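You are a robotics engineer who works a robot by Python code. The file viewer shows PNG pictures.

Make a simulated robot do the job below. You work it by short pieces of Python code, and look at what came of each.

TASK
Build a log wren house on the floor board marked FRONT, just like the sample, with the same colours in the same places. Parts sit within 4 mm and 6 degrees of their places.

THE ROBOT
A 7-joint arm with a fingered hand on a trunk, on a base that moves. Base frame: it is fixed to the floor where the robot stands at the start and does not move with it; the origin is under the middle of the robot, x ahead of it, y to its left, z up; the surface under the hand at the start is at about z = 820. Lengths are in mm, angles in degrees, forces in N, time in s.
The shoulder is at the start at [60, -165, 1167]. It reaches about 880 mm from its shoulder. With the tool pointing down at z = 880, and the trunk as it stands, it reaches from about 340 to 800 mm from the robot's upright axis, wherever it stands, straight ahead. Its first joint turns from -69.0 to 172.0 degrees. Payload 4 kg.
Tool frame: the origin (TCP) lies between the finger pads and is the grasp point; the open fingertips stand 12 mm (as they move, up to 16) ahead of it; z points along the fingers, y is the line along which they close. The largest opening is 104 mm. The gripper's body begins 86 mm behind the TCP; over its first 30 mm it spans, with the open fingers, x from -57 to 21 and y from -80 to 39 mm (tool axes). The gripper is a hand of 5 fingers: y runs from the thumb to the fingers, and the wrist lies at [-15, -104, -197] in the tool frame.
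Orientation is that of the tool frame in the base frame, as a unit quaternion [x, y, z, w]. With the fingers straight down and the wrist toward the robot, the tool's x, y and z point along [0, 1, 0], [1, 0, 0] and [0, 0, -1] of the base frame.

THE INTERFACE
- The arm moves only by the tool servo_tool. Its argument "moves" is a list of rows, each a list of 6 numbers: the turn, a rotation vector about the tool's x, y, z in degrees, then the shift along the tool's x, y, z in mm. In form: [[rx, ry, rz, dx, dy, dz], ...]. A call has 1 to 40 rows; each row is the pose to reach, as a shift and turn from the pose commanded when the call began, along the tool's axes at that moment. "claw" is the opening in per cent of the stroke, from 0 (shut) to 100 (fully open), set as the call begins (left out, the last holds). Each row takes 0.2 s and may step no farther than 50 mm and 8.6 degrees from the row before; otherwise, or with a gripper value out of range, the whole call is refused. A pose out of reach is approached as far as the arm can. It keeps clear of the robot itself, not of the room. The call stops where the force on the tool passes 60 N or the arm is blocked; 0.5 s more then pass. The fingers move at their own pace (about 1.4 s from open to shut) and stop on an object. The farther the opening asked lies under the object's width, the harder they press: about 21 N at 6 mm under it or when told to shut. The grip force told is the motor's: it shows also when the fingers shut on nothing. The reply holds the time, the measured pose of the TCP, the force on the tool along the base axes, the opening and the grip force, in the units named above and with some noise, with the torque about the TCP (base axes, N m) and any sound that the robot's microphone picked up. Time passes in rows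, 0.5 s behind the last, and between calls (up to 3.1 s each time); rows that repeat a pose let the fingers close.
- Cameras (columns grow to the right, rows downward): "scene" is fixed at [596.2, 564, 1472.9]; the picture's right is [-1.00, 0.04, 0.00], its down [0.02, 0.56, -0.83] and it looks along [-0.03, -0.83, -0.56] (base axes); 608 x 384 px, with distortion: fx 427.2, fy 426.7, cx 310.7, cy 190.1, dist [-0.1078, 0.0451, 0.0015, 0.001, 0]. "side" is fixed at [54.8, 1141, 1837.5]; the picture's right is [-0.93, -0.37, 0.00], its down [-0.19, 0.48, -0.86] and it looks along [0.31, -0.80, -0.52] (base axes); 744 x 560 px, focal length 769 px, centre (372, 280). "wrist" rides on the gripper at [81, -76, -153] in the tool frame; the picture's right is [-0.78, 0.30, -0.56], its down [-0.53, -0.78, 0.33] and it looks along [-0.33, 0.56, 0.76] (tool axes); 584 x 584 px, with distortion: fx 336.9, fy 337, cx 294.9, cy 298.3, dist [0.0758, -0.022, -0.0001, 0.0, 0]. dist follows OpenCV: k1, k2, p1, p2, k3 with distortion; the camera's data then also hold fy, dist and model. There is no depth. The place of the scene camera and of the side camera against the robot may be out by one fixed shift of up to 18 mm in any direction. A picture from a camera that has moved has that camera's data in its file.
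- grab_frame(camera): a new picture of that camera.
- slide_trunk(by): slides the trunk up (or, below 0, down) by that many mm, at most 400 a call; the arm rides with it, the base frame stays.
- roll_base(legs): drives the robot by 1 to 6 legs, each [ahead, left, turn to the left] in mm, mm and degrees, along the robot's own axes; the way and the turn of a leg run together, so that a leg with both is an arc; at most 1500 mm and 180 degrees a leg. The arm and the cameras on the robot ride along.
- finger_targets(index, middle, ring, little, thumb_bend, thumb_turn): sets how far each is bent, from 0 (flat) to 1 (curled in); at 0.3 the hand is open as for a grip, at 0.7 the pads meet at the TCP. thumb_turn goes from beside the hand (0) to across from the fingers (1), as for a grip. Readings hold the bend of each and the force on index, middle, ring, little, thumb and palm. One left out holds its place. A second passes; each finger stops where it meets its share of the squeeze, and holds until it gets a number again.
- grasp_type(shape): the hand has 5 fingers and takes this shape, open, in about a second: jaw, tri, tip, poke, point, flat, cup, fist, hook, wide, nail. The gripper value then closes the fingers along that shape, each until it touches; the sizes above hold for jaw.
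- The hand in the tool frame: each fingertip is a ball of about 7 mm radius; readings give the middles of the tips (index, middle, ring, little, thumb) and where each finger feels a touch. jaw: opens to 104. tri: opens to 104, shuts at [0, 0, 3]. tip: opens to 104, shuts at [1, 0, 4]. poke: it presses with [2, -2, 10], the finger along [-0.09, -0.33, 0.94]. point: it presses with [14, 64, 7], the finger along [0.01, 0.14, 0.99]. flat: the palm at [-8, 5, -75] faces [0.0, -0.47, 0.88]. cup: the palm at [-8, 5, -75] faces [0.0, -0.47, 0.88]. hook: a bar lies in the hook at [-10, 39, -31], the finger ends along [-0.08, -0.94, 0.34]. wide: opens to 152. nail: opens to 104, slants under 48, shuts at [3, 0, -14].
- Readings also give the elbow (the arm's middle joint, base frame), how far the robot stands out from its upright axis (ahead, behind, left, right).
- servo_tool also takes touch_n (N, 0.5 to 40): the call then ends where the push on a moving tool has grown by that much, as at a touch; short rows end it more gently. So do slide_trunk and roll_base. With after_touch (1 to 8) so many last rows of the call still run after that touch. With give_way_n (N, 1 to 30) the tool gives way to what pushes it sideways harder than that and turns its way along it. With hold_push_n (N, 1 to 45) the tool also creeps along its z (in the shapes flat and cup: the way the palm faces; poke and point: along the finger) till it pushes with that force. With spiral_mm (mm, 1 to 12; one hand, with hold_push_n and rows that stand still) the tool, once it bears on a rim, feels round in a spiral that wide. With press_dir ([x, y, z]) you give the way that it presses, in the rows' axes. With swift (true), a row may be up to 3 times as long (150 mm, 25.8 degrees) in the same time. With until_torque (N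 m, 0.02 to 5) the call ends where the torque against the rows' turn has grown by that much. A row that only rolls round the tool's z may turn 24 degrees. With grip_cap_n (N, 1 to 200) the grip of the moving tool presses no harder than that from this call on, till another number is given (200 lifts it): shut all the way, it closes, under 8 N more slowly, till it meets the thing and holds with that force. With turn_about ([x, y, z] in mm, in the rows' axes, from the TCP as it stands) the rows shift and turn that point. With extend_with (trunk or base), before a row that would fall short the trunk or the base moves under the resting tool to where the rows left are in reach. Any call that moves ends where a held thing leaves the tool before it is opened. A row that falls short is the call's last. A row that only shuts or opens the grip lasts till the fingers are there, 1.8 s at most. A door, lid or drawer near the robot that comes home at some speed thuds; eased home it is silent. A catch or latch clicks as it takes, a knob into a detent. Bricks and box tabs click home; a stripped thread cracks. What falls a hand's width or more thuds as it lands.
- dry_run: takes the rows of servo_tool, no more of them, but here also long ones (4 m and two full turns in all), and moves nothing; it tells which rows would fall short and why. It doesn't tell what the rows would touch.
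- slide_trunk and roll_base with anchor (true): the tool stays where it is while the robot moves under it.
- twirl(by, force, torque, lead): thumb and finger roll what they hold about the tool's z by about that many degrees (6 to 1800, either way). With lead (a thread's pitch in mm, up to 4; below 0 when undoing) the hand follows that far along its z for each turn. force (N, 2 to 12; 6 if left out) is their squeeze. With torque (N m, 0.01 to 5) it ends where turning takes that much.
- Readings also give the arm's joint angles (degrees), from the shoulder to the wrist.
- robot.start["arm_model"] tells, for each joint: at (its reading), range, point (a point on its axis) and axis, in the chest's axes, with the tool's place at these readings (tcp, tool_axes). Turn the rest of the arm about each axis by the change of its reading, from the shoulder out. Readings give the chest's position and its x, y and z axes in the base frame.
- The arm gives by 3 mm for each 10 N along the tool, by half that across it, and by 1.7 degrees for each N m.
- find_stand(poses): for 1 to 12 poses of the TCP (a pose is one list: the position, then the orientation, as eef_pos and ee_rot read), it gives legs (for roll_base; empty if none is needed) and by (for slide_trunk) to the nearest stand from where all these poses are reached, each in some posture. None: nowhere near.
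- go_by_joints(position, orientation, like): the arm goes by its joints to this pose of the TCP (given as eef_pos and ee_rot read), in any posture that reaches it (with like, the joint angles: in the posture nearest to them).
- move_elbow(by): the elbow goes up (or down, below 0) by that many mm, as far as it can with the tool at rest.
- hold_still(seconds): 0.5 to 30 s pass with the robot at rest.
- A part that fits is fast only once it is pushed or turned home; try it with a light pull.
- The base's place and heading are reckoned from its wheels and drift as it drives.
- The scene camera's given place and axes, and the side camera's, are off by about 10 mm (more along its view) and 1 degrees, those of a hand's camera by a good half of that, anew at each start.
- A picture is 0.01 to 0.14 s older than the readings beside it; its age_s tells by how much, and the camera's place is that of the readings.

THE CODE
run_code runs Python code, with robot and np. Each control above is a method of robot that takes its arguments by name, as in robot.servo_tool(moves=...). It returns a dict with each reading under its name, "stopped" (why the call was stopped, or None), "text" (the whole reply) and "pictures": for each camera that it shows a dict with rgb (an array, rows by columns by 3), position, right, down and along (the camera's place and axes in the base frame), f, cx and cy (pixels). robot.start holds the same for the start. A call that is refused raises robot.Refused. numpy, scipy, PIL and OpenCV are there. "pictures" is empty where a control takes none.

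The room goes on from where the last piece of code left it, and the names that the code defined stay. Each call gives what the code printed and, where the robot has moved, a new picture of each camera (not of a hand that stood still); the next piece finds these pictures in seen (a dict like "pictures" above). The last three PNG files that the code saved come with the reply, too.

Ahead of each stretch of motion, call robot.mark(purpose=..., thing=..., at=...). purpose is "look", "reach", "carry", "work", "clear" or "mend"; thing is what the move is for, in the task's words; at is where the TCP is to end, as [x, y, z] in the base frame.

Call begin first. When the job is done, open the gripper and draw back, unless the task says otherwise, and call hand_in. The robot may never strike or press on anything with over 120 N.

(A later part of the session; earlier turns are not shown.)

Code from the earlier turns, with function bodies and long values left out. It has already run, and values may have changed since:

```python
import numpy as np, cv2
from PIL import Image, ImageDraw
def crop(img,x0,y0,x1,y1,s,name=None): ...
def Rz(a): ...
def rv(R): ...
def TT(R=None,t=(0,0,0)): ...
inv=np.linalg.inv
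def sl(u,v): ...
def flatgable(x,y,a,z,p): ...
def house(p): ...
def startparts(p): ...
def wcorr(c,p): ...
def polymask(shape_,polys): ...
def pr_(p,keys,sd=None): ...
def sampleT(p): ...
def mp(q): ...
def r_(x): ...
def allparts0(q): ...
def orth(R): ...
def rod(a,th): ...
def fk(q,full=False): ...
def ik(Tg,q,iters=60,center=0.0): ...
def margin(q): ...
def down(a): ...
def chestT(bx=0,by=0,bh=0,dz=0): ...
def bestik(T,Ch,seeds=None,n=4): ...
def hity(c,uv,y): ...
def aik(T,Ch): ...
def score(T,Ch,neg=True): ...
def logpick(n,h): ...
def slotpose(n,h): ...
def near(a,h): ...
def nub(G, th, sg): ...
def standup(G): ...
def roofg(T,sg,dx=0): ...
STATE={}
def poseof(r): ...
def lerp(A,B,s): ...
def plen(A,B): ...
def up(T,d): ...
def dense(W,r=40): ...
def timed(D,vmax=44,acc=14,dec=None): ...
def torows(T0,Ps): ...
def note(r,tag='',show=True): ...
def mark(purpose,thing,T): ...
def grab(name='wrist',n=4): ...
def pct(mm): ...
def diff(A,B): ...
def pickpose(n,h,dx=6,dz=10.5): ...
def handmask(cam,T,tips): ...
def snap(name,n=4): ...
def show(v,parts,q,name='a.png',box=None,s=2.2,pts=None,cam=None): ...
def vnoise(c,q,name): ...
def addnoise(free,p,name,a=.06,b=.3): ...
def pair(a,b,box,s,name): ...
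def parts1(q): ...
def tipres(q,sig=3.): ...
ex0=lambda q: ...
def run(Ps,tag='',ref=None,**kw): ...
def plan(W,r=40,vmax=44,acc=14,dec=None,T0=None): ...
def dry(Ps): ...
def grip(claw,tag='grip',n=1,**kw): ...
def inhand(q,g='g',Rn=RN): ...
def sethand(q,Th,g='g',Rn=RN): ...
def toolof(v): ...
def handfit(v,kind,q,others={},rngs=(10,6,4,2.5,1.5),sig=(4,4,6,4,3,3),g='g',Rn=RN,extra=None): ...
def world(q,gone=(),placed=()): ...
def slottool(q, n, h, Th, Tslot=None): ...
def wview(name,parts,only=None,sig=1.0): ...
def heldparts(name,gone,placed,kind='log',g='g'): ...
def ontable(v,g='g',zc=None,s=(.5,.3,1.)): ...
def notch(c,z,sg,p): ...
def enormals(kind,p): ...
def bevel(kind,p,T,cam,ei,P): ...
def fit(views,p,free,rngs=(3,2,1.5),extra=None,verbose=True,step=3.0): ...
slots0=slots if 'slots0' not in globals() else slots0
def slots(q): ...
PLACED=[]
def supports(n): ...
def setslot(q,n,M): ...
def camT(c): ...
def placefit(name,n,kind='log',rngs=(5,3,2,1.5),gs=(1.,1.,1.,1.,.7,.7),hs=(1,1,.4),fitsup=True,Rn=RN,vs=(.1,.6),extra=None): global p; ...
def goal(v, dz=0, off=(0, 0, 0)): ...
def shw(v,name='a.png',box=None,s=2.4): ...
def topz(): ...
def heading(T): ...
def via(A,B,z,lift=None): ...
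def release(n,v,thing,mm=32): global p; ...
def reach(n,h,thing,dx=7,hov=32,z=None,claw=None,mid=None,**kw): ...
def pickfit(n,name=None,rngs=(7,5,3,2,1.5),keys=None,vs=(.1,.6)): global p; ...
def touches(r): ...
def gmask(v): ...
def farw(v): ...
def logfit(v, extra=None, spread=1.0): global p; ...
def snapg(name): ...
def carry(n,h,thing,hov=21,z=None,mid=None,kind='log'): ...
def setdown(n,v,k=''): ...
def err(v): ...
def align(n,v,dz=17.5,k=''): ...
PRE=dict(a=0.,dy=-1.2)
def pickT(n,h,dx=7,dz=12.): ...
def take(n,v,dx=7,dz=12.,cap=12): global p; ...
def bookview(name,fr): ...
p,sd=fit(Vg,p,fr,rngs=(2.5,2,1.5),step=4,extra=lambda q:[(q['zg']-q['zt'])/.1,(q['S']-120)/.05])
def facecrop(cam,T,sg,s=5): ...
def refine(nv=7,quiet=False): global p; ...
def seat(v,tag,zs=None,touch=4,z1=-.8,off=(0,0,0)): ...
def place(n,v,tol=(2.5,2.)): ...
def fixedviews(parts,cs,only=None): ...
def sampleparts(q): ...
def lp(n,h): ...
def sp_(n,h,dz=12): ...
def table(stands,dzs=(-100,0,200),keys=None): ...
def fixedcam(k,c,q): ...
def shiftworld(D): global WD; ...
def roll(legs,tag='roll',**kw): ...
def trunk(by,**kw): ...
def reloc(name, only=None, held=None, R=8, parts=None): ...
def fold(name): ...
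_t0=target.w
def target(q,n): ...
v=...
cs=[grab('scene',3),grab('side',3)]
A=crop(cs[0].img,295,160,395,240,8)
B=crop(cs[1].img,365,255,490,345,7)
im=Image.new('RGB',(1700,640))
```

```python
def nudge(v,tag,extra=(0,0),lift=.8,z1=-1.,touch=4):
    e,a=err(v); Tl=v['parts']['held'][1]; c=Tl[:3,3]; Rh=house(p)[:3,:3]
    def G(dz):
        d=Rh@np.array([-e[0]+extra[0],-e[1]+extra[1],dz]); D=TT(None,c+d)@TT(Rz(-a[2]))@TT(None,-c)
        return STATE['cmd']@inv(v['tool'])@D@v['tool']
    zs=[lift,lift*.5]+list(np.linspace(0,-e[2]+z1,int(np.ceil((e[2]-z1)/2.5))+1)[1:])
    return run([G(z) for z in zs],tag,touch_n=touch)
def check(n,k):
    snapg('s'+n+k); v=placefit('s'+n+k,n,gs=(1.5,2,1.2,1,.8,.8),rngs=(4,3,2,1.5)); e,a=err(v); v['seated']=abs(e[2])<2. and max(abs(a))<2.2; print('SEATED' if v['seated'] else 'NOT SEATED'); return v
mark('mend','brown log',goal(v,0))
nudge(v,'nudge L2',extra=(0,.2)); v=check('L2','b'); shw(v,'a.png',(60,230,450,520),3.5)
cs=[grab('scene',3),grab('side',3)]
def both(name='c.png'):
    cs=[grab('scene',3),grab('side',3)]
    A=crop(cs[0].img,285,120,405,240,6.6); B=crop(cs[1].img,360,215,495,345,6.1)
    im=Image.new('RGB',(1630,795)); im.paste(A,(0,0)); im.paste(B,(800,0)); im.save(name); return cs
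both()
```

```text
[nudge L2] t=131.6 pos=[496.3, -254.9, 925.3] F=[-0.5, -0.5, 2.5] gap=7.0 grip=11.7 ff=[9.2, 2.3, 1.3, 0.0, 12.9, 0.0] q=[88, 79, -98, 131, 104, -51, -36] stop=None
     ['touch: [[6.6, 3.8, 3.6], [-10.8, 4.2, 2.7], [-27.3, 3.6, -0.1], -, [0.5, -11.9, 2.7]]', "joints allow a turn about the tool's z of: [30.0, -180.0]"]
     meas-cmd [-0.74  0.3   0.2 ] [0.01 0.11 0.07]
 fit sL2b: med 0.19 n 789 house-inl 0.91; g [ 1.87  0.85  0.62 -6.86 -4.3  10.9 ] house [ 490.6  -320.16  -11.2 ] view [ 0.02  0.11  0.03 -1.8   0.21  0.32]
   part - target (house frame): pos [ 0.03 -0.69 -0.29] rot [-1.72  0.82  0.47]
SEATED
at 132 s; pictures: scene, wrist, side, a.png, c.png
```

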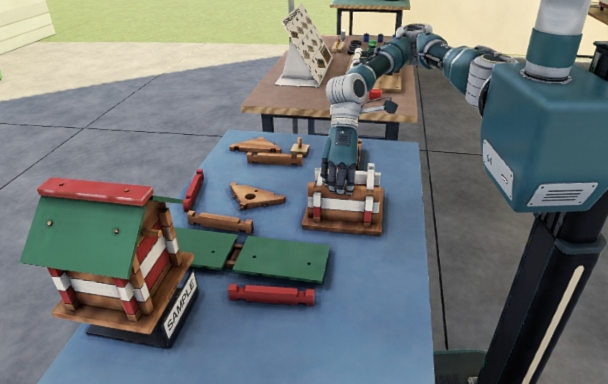

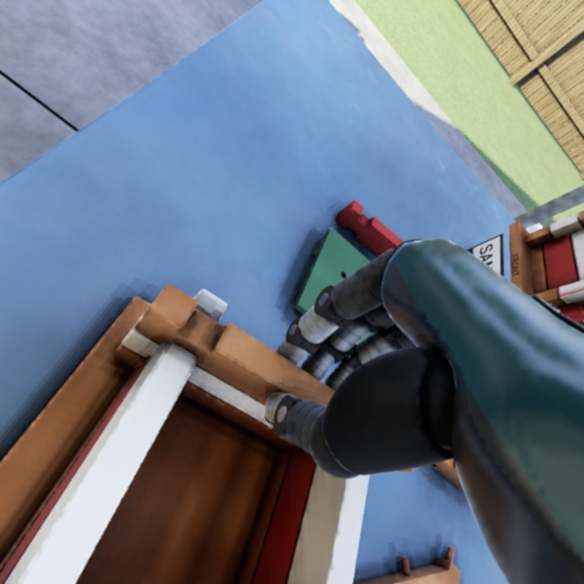

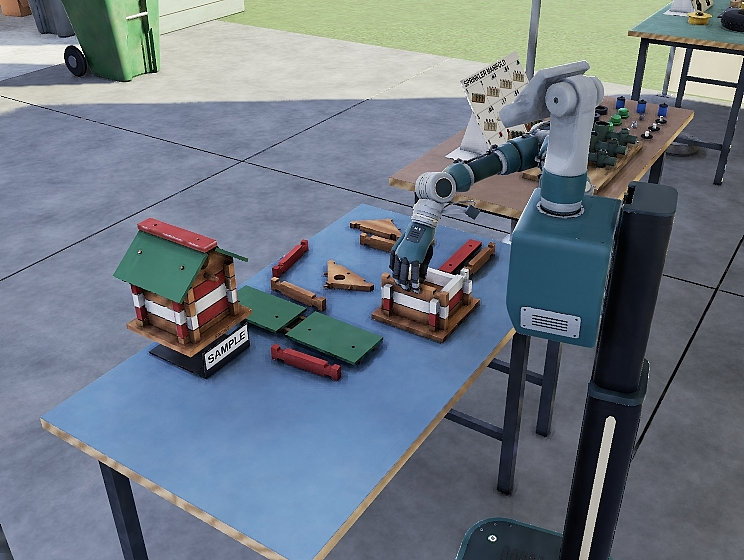

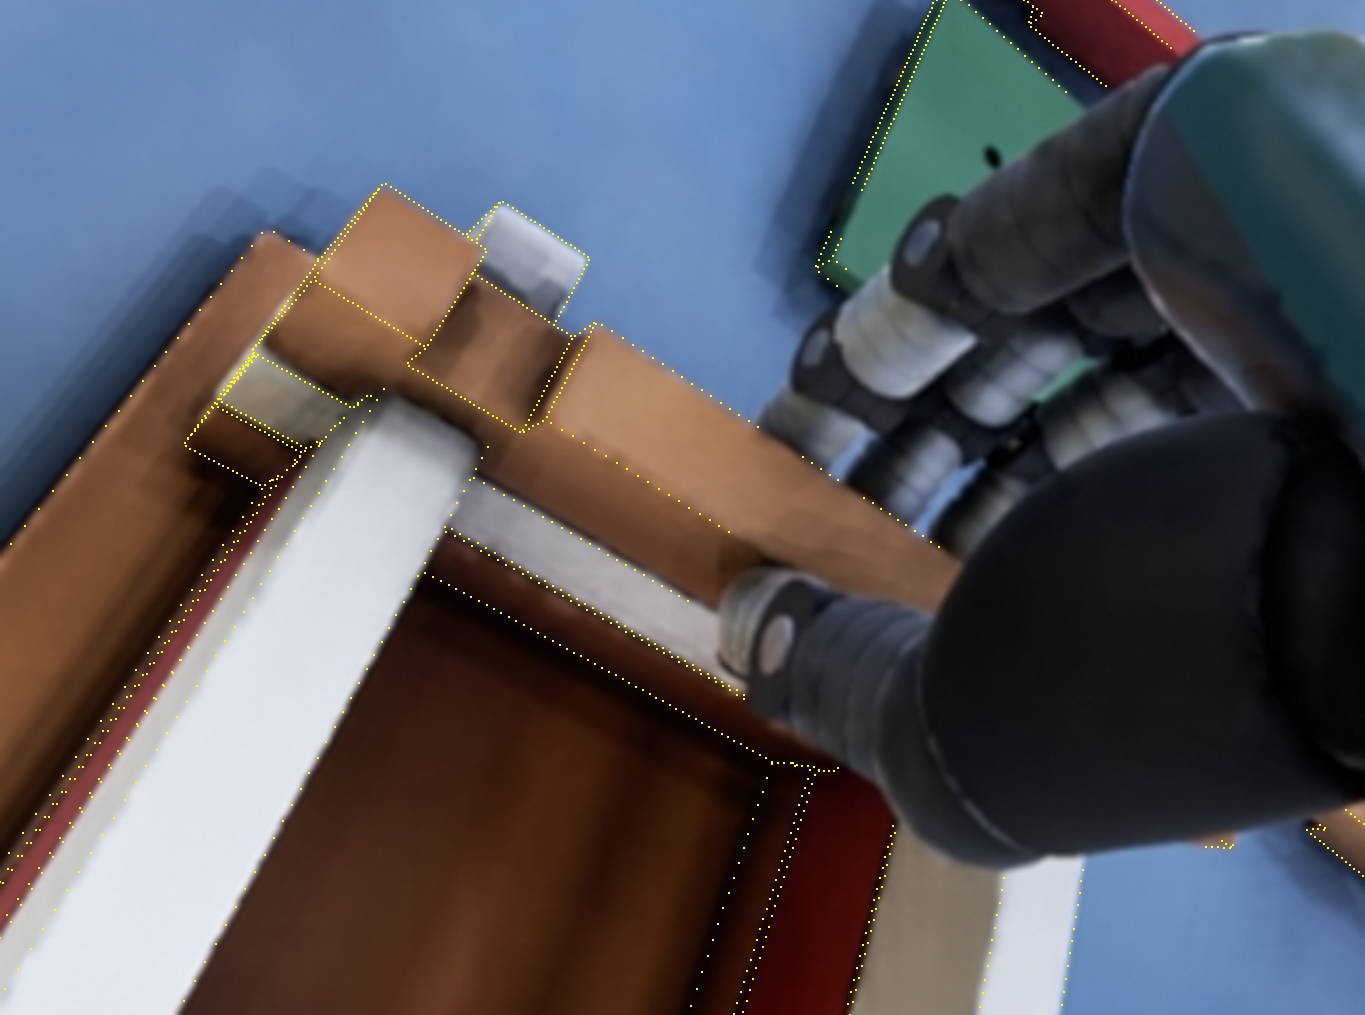

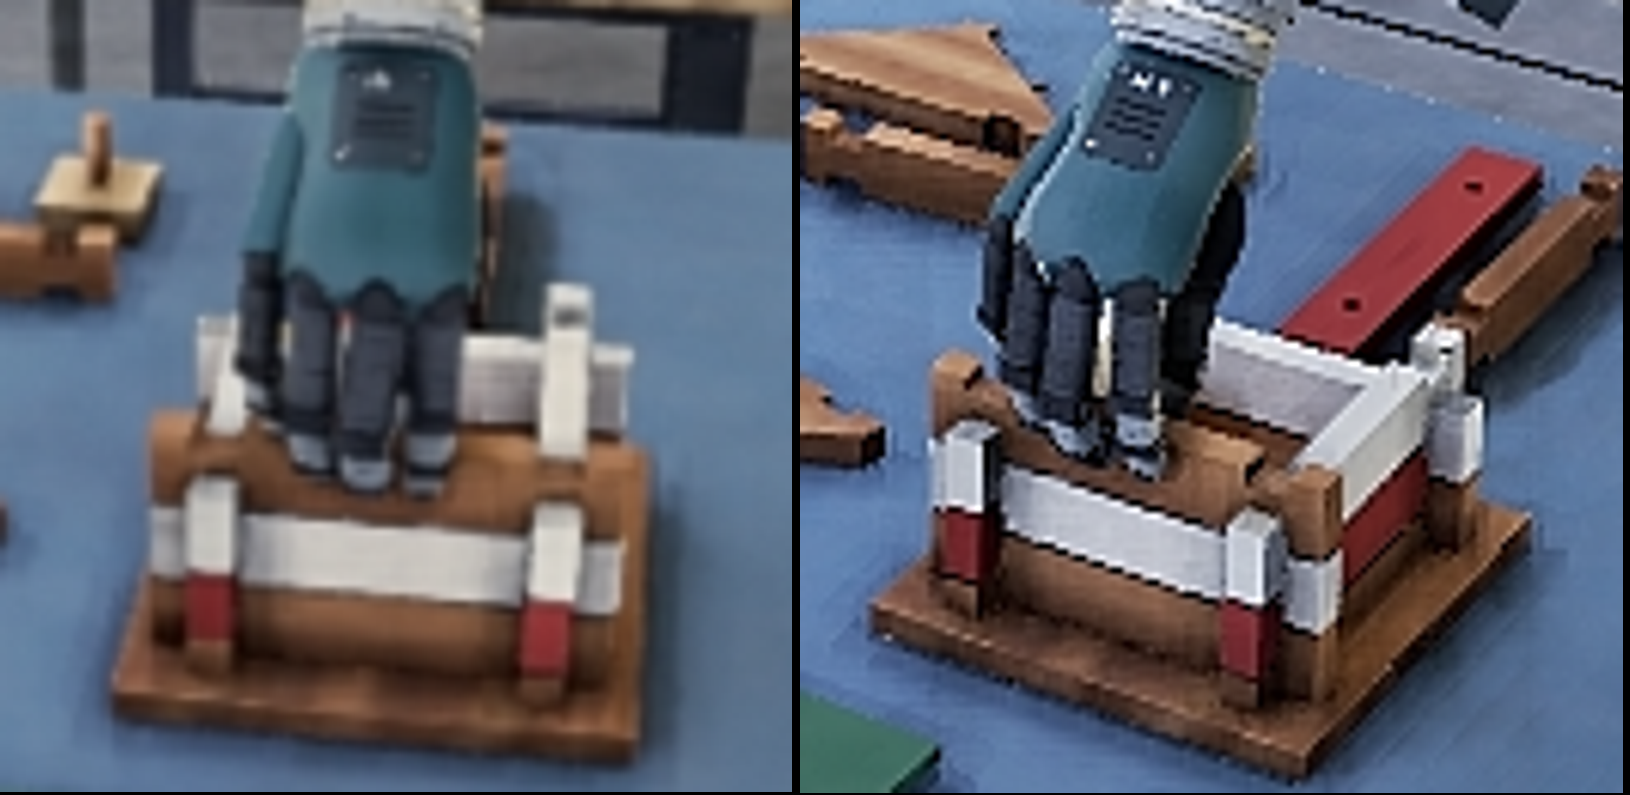

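```python
PRE.update(a=3.,dy=-.5)
release('L2',v,'brown log',32)
v=reach('B3',-12,'brown log'); refine()
if v and v['ok']:
    shw(v,'b.png',s=1.6)
    w=take('B3',v)
    v=carry('Rt2',84,'brown log')
    if v: shw(v,s=2.2)
elif v: shw(v)
```

```text
[open] t=133.1 pos=[496.0, -255.5, 924.0] F=[0.8, -0.5, 0.8] gap=28.3 grip=0.1 ff=[0.1, 0.1, 0.0, 0.0, 0.0, 0.0] q=[88, 79, -98, 131, 104, -51, -36] stop=None
     ['mean force: [-0.1, -0.12, 0.65]', "joints allow a turn about the tool's z of: [30.0, -180.0]"]
     meas-cmd [-1.04 -0.3  -1.1 ] [0.02 0.23 0.07]
[hover B3] t=137.6 pos=[426.5, -564.1, 880.1] F=[-0.3, 0.3, 0.3] gap=28.3 grip=0.1 ff=[0.0, 0.0, 0.0, 0.0, 0.0, 0.0] q=[90, 126, -108, 127, 68, -40, 17] stop=None
     ["joints allow a turn about the tool's z of: [130.0, -200.0]"]
     meas-cmd [-1.48  1.2  -0.31] [0.   0.   0.19]
 fit hB3: med 0.20; B3 moved by [1.2  0.58 0.7 ] inliers 218 / 228 house [ 490.38 -320.05  -11.22] view [-0.03 -0.01 -0.11 -0.08 -0.93 -0.12]
 house [ 490.49 -320.12  -11.27] {'L1': [0.57, -0.35, 1.16, -0.18], 'Rt1': [1.92, 0.05, 0.87, -0.05], 'F1': [0.79, 0.02, 0.7, 1.09], 'K1': [0.01, -0.54, 0.98, 0.91], 'L2': [-0.26, -0.78, 0.67, 0.4]}
[down B3] t=138.8 pos=[430.9, -563.7, 849.6] F=[-0.2, 0.1, 0.1] gap=28.3 grip=0.1 ff=[0.1, 0.1, 0.0, 0.1, 0.1, 0.1] q=[91, 123, -115, 124, 63, -35, 20] stop=None
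     ["joints allow a turn about the tool's z of: [130.0, -10.0]"]
     meas-cmd [-1.07  0.48  1.19] [0.18 0.08 0.31]
[grip] t=140.2 pos=[431.0, -563.6, 849.9] F=[0.2, -1.3, 0.8] gap=7.5 grip=12.1 ff=[8.2, 1.9, 2.4, 0.0, 12.6, 0.1] q=[91, 123, -115, 124, 63, -35, 20] stop=None
     ['mean force: [-0.21, 0.08, 0.21]', 'touch: [[7.0, 7.6, 5.1], [-10.9, 7.2, 3.1], [-26.8, 6.4, 1.2], -, [-0.1, -10.1, 4.8]]', "joints allow a turn about the tool's z of: [130.0, -10.0]"]
     meas-cmd [-0.97  0.58  1.49] [0.18 0.08 0.31]
  in hand [ 0.32 -0.04  3.97 -7.75 -1.02 11.37] inl 206 / 245 touch yaw 2.3 y -1.8
[hover Rt2] t=145.2 pos=[469.0, -376.6, 945.7] F=[-0.3, -0.4, -0.9] gap=7.4 grip=12.3 ff=[8.1, 1.9, 3.1, 0.0, 13.0, 0.1] q=[94, 96, -99, 123, 120, -67, -64] stop=None
     ['touch: [[7.4, 8.2, 4.8], [-11.7, 6.9, 2.8], [-26.7, 4.7, -0.4], -, [0.6, -8.7, 4.1]]', "joints allow a turn about the tool's z of: [60.0, -150.0]"]
     meas-cmd [-3.17  0.71 -0.79] [ 0.14 -0.02 -0.27]
  in hand [ 0.88 -0.64  4.31 -7.97 -1.11 11.57] inl 199 / 247 touch yaw 3.7 y -1.8
 fit hRt2: med 0.24 n 1361 house-inl 0.78; g [ 0.95 -0.72  4.34 -8.   -1.06 11.65] house [ 490.66 -319.95  -11.21] view [ 0.03 -0.    0.07 -0.6  -0.12 -0.67]
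   part - target (house frame): pos [-1.81 -0.73 19.03] rot [-0.47 -0.51 -0.75]
at 145 s; pictures: scene, wrist, side, b.png, a.png
```

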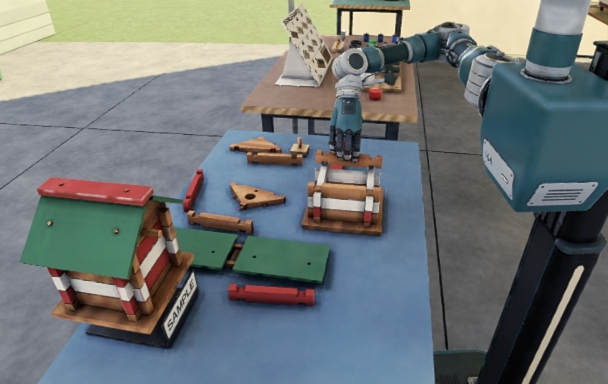

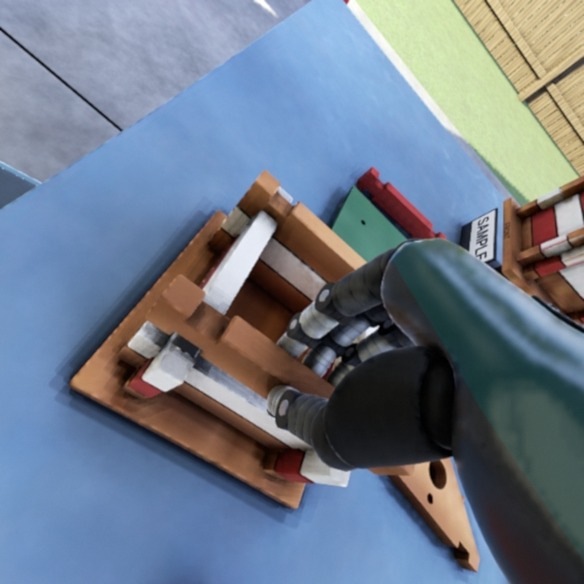

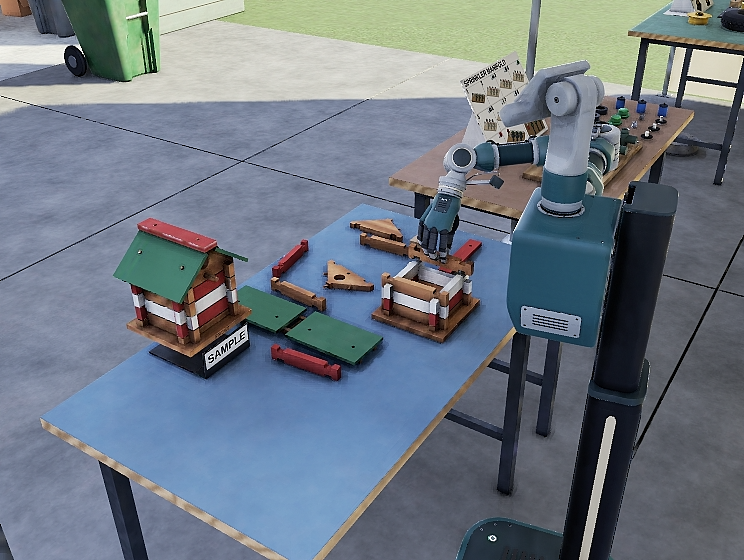

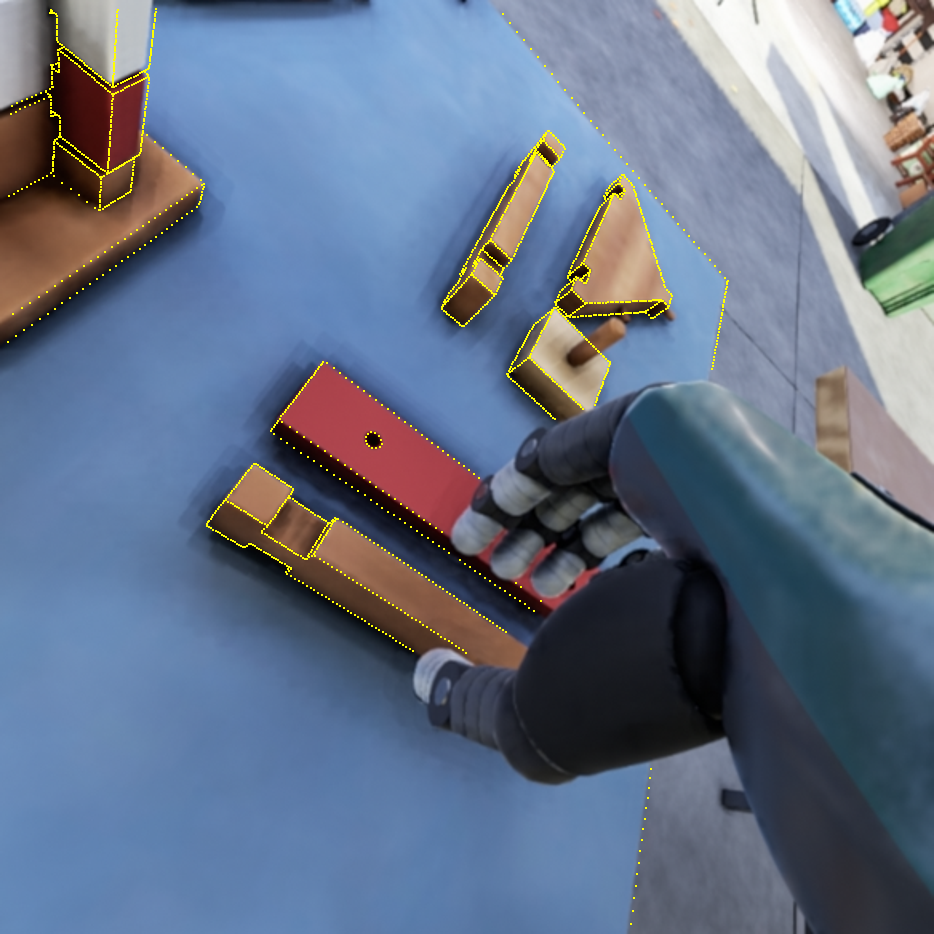

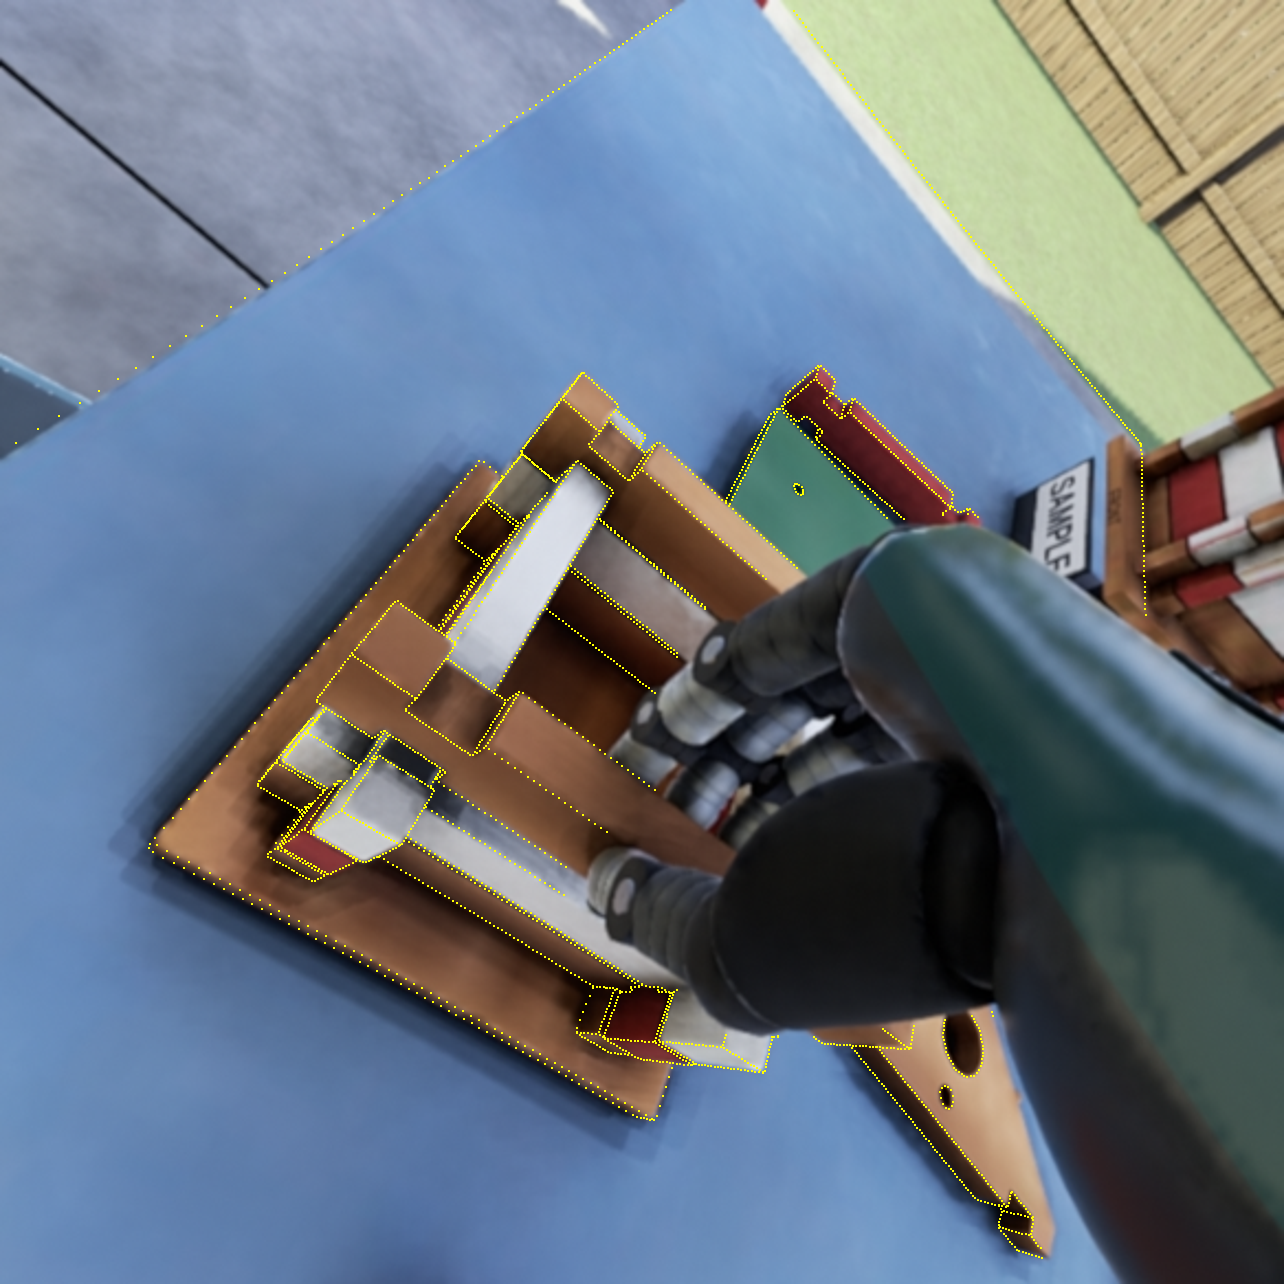

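```python
OFFS=[np.array(a) for a in [(-1.04,-.3,-1.1),(-1.48,1.2,-.31),(-1.07,.48,1.19),(-3.17,.71,-.79)]]
_run=run if not hasattr(run,'w') else run.w
def run(Ps,tag='',**kw):
    r=_run(Ps,tag,**kw)
    if r['stopped'] or any(k in kw for k in('hold_push_n','give_way_n','spiral_mm')): OFFS.clear()
    elif tag not in('grip',): OFFS.append(STATE['T'][:3,3]-STATE['cmd'][:3,3])
    return r
run.w=_run
def scatter():
    if len(OFFS)<3: return np.zeros(3)
    d=(STATE['T'][:3,3]-STATE['cmd'][:3,3])-np.mean(OFFS[-6:],0); return .7*d*[1,1,0]
def goal(v,dz=0,off=(0,0,0)):
    Tw=up(house(p)@up(v['Tt'],np.array(off,float)+[0,0,dz]),scatter()); Tl=v['parts']['held'][1]
    return STATE['cmd']@inv(v['tool'])@Tw@inv(Tl)@v['tool']
def place(n,v,tol=(2.8,2.)):
    e,a=err(v)
    if np.hypot(*e[:2])>tol[0] or abs(a[2])>tol[1] or e[2]>24: v=align(n,v)
    seat(v,'seat '+n); return check(n,'')
v=place('Rt2',v); shw(v,'b.png',s=1.8)
if v['seated']:
    release('Rt2',v,'brown log',32)
    v=reach('R1',82,'red log'); refine()
    if v: shw(v,s=1.8)
```

```text
[seat Rt2] t=147.0 pos=[473.3, -376.9, 927.1] F=[-1.3, -0.4, 0.9] gap=7.2 grip=12.0 ff=[7.9, 1.9, 3.3, 0.0, 13.1, 0.1] q=[92, 95, -101, 122, 120, -64, -67] stop=None
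     ['touch: [[7.3, 8.4, 5.4], [-10.9, 5.5, 2.8], [-27.5, 4.1, -0.2], -, [-0.1, -9.0, 3.6]]', "joints allow a turn about the tool's z of: [60.0, -150.0]"]
     meas-cmd [0.14 0.19 0.37] [ 0.41  0.1  -0.11]
 fit sRt2: med 0.21 n 1230 house-inl 0.84; g [ 2.71  0.24  3.73 -7.66 -1.78 11.38] house [ 490.43 -319.91  -11.23] view [-0.06 -0.02 -0.02  0.84 -0.17 -0.9 ]
   part - target (house frame): pos [ 0.59 -0.93  0.03] rot [-1.76  0.98  0.54]
SEATED
[open] t=148.4 pos=[473.1, -377.0, 926.8] F=[0.3, 0.0, 0.7] gap=31.3 grip=0.1 ff=[0.0, 0.0, 0.0, 0.0, 0.0, 0.0] q=[92, 95, -101, 122, 120, -64, -67] stop=None
     ['mean force: [-0.04, 0.3, 0.6]', "joints allow a turn about the tool's z of: [60.0, -150.0]"]
     meas-cmd [-0.06  0.09  0.07] [ 0.07  0.12 -0.23]
[hover R1] t=151.9 pos=[656.3, -21.6, 880.0] F=[-0.3, -0.8, -0.2] gap=31.4 grip=0.1 ff=[0.1, 0.0, 0.0, 0.1, 0.0, 0.0] q=[86, 26, -102, 90, 105, -43, -31] stop=None
     ["joints allow a turn about the tool's z of: [20.0, -140.0]"]
     meas-cmd [-0.73  0.37 -0.41] [0.01 0.23 0.07]
 fit hR1: med 0.19; R1 moved by [ 0.08  0.32 -0.15] inliers 191 / 215 house [ 490.43 -319.91  -11.23] view [-0.1   0.11  0.02 -0.96 -0.9  -0.52]
 house [ 490.53 -319.9   -11.18] {'Rt1': [1.82, -0.03, 0.64, -0.03], 'F1': [0.45, -0.44, 1.7, 0.94], 'K1': [-0.25, -0.2, 1.23, 0.85], 'L2': [-0.22, -0.69, 1.3, 0.31], 'Rt2': [0.86, -1.02, 0.78, 0.59]}
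at 152 s; pictures: scene, wrist, side, b.png, a.png
```

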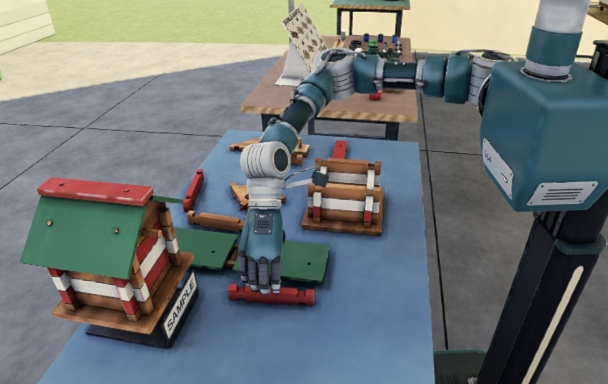

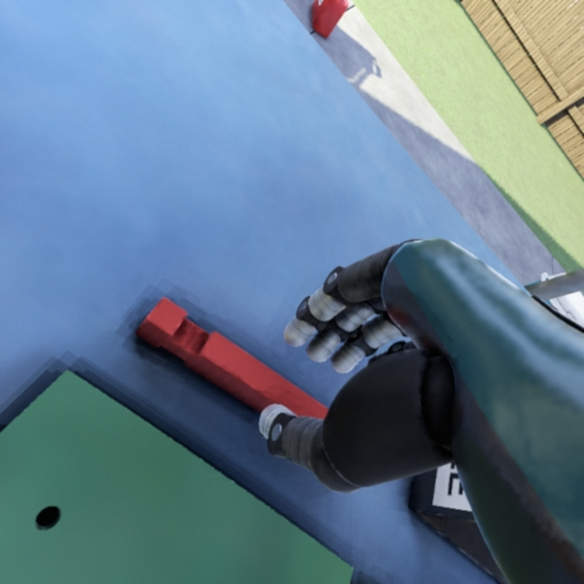

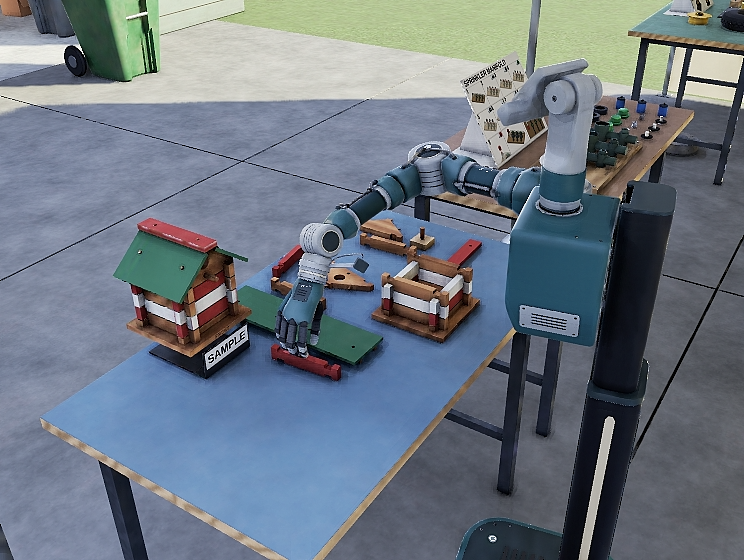

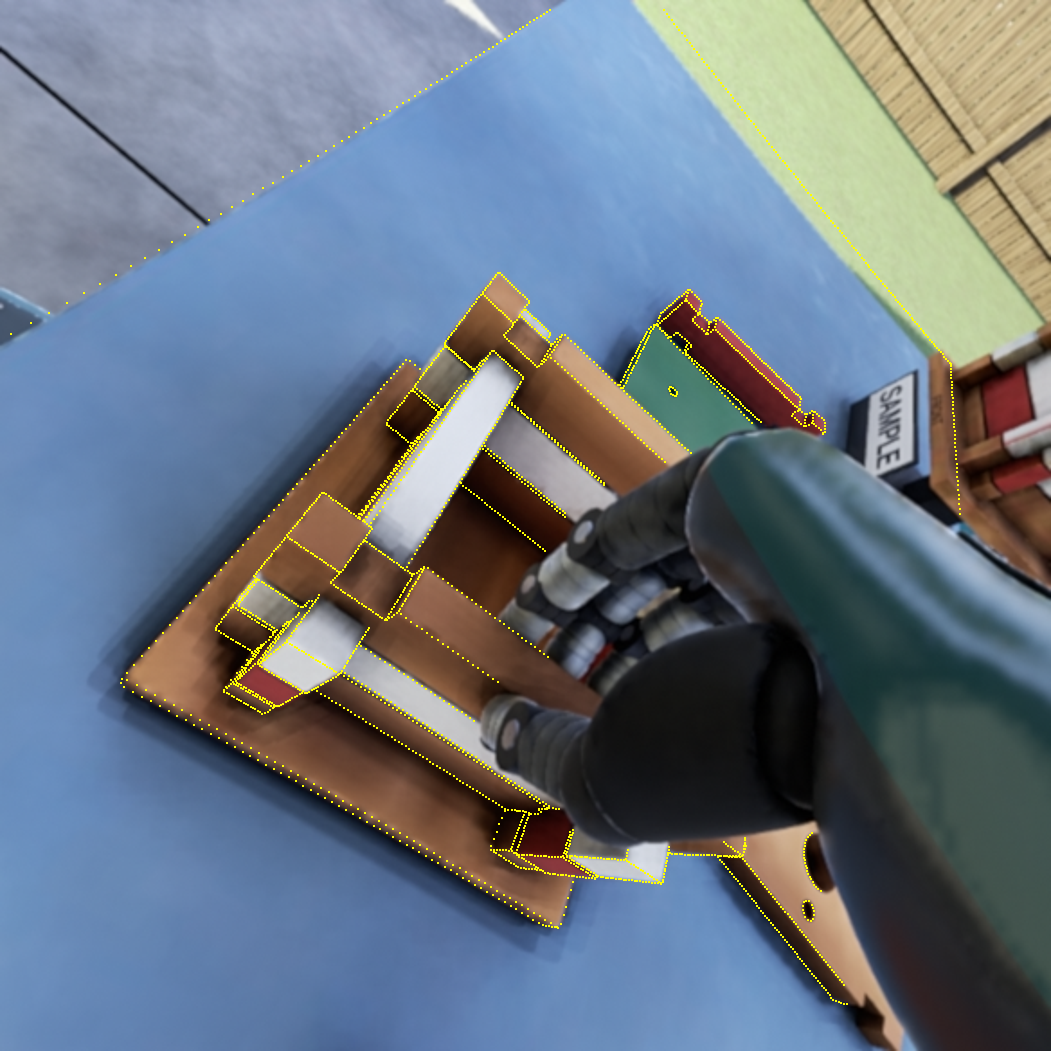

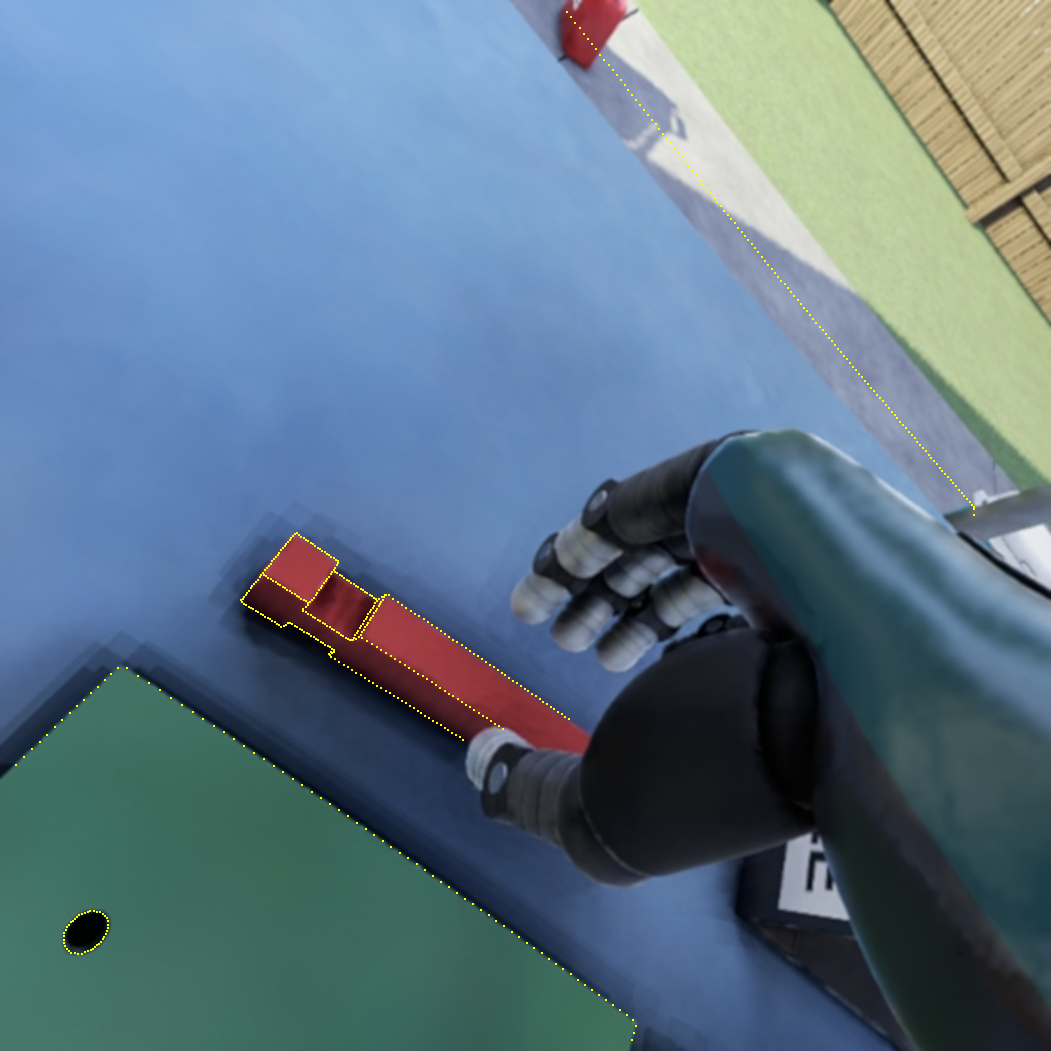

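```python
import inspect
w=take('R1',v)
v=carry('F2',172,'red log')
if v is not None: shw(v,'a.png')
```

```text
[down R1] t=153.2 pos=[657.6, -20.1, 848.8] F=[0.0, -0.1, -0.4] gap=31.4 grip=0.2 ff=[0.1, 0.1, 0.1, 0.0, 0.0, 0.0] q=[83, 25, -102, 88, 103, -41, -32] stop=None
     ["joints allow a turn about the tool's z of: [10.0, -140.0]"]
     meas-cmd [-1.58  0.85  0.1 ] [ 0.29  0.06 -0.2 ]
[grip] t=154.7 pos=[657.4, -20.1, 849.1] F=[-0.3, 0.1, 0.5] gap=10.6 grip=12.0 ff=[6.9, 2.9, 1.7, 0.0, 11.6, 0.1] q=[83, 25, -102, 88, 103, -41, -32] stop=None
     ['mean force: [-0.07, 0.13, 0.07]', 'touch: [[5.9, 8.7, 4.2], [-10.3, 6.6, 3.6], [-26.8, 6.4, -0.2], -, [-0.2, -7.5, 2.3]]', "joints allow a turn about the tool's z of: [10.0, -140.0]"]
     meas-cmd [-1.78  0.85  0.4 ] [ 0.29  0.06 -0.09]
  in hand [ 1.84  0.31  6.06 -6.61 -0.17 12.01] inl 228 / 245 touch yaw 5.5 y -0.6
[hover F2] t=159.0 pos=[430.1, -316.3, 962.0] F=[0.5, 0.3, -0.8] gap=8.6 grip=11.9 ff=[7.1, 2.6, 2.1, 0.1, 11.7, 0.1] q=[87, 66, -90, 124, 123, -106, -113] stop=None
     ['touch: [[7.4, 9.4, 3.3], [-11.7, 6.9, 4.0], [-26.8, 4.7, 0.2], -, [-0.3, -8.0, 2.9]]', "joints allow a turn about the tool's z of: [110.0, -80.0]"]
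     meas-cmd [-1.17 -0.46 -1.27] [-0.16 -0.01  0.13]
  in hand [-0.04 -0.37  6.36 -6.67 -0.44 13.01] inl 216 / 241 touch yaw 4.7 y -1.3
 fit hF2: med 0.20 n 747 house-inl 0.79; g [-0.09 -0.38  6.36 -6.68 -0.43 13.04] house [ 490.7  -319.94  -11.16] view [ 0.05  0.05  0.01 -0.66  0.18 -0.07]
   part - target (house frame): pos [ 0.42 -1.14 18.33] rot [ 0.49  1.96 -0.3 ]
at 159 s; pictures: scene, wrist, side, a.png
```

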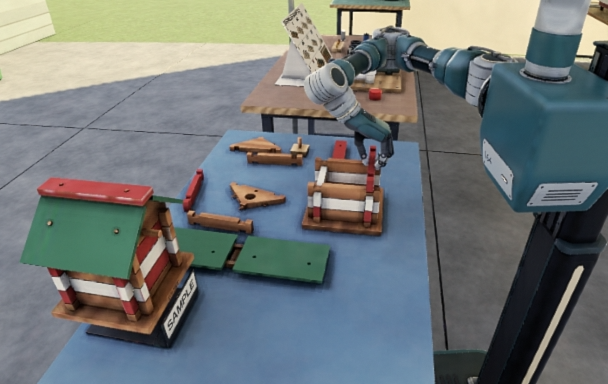

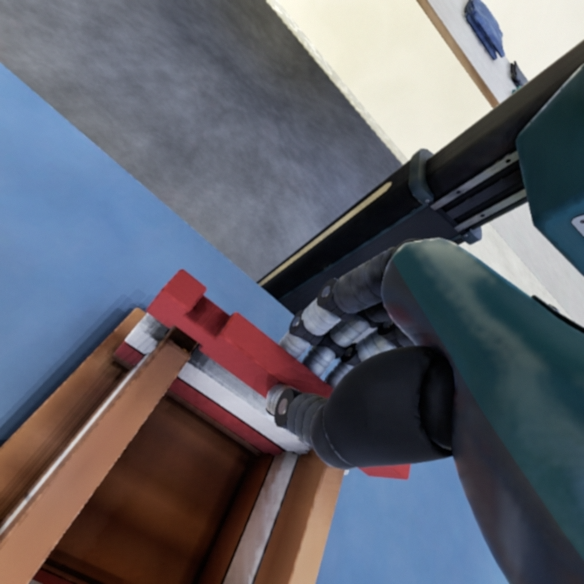

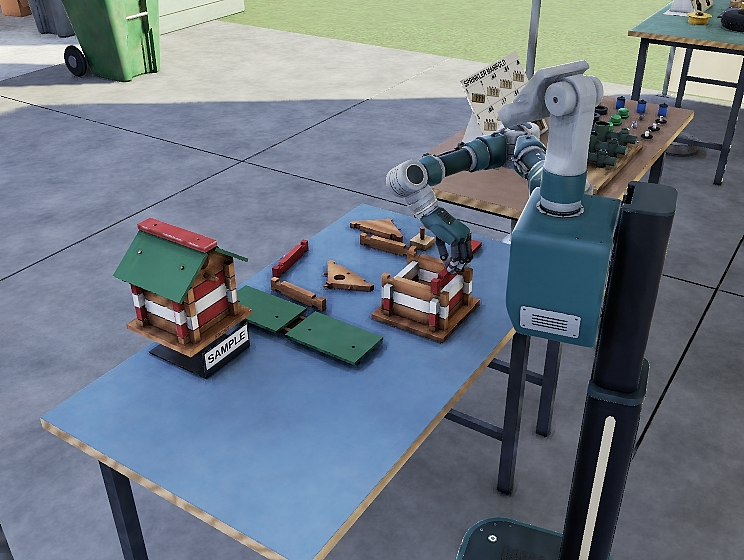

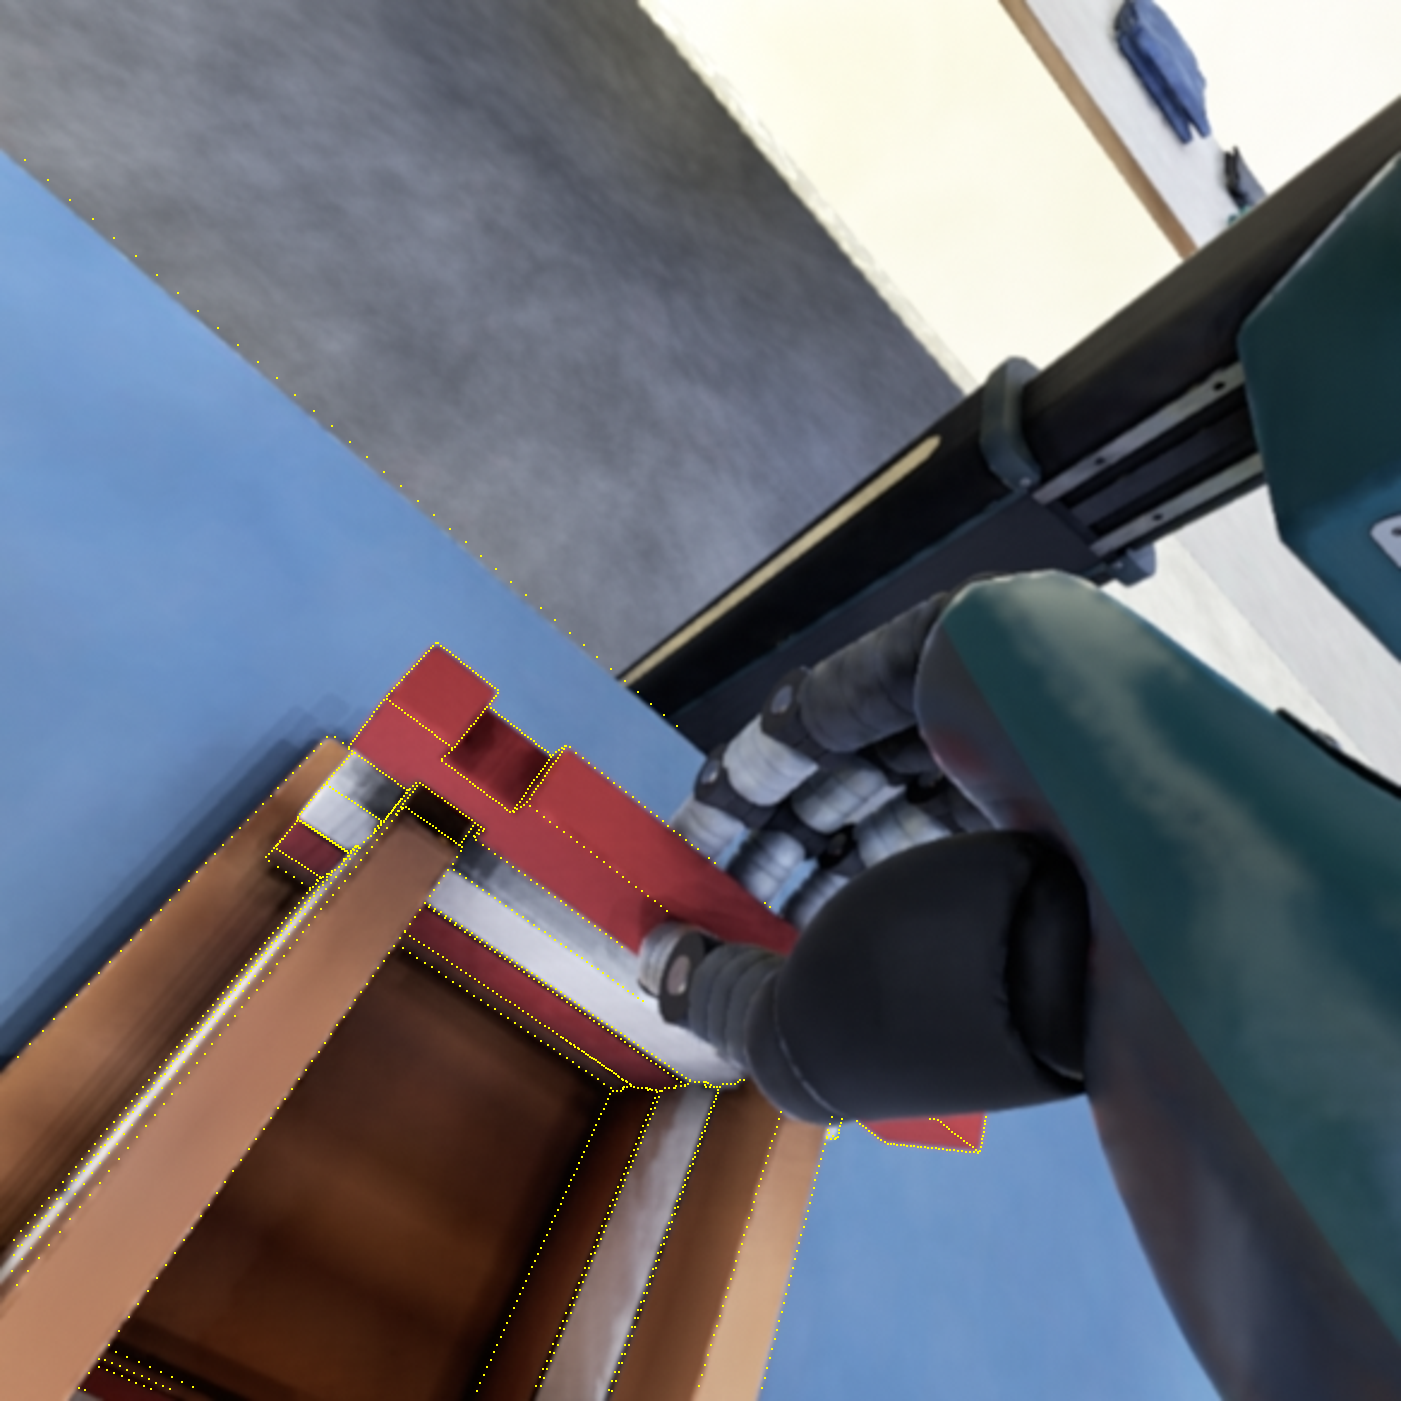

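```python
v=place('F2',v); shw(v,'a.png',(0,200,480,584),2.6)
```

```text
[seat F2] t=160.7 pos=[429.9, -315.3, 944.0] F=[0.7, -0.4, 0.0] gap=8.6 grip=11.7 ff=[7.1, 2.5, 2.2, 0.0, 11.8, 0.0] q=[85, 66, -90, 125, 119, -104, -113] stop=None
     ['touch: [[6.5, 8.0, 4.4], [-11.7, 6.8, 3.7], [-27.5, 4.7, -0.5], -, [1.0, -7.9, 3.0]]', "joints allow a turn about the tool's z of: [110.0, -80.0]"]
     meas-cmd [-0.75 -0.35 -0.21] [ 0.06 -0.02  0.32]
 fit sF2: med 0.21 n 639 house-inl 0.83; g [-0.22 -0.3   6.37 -6.71 -0.48 12.95] house [ 490.82 -319.83  -11.18] view [-0.02  0.05  0.04 -0.5  -0.43 -0.59]
   part - target (house frame): pos [-0.26 -0.35 -0.06] rot [-0.01  0.14  0.08]
SEATED
at 161 s; pictures: scene, wrist, side, a.png
```

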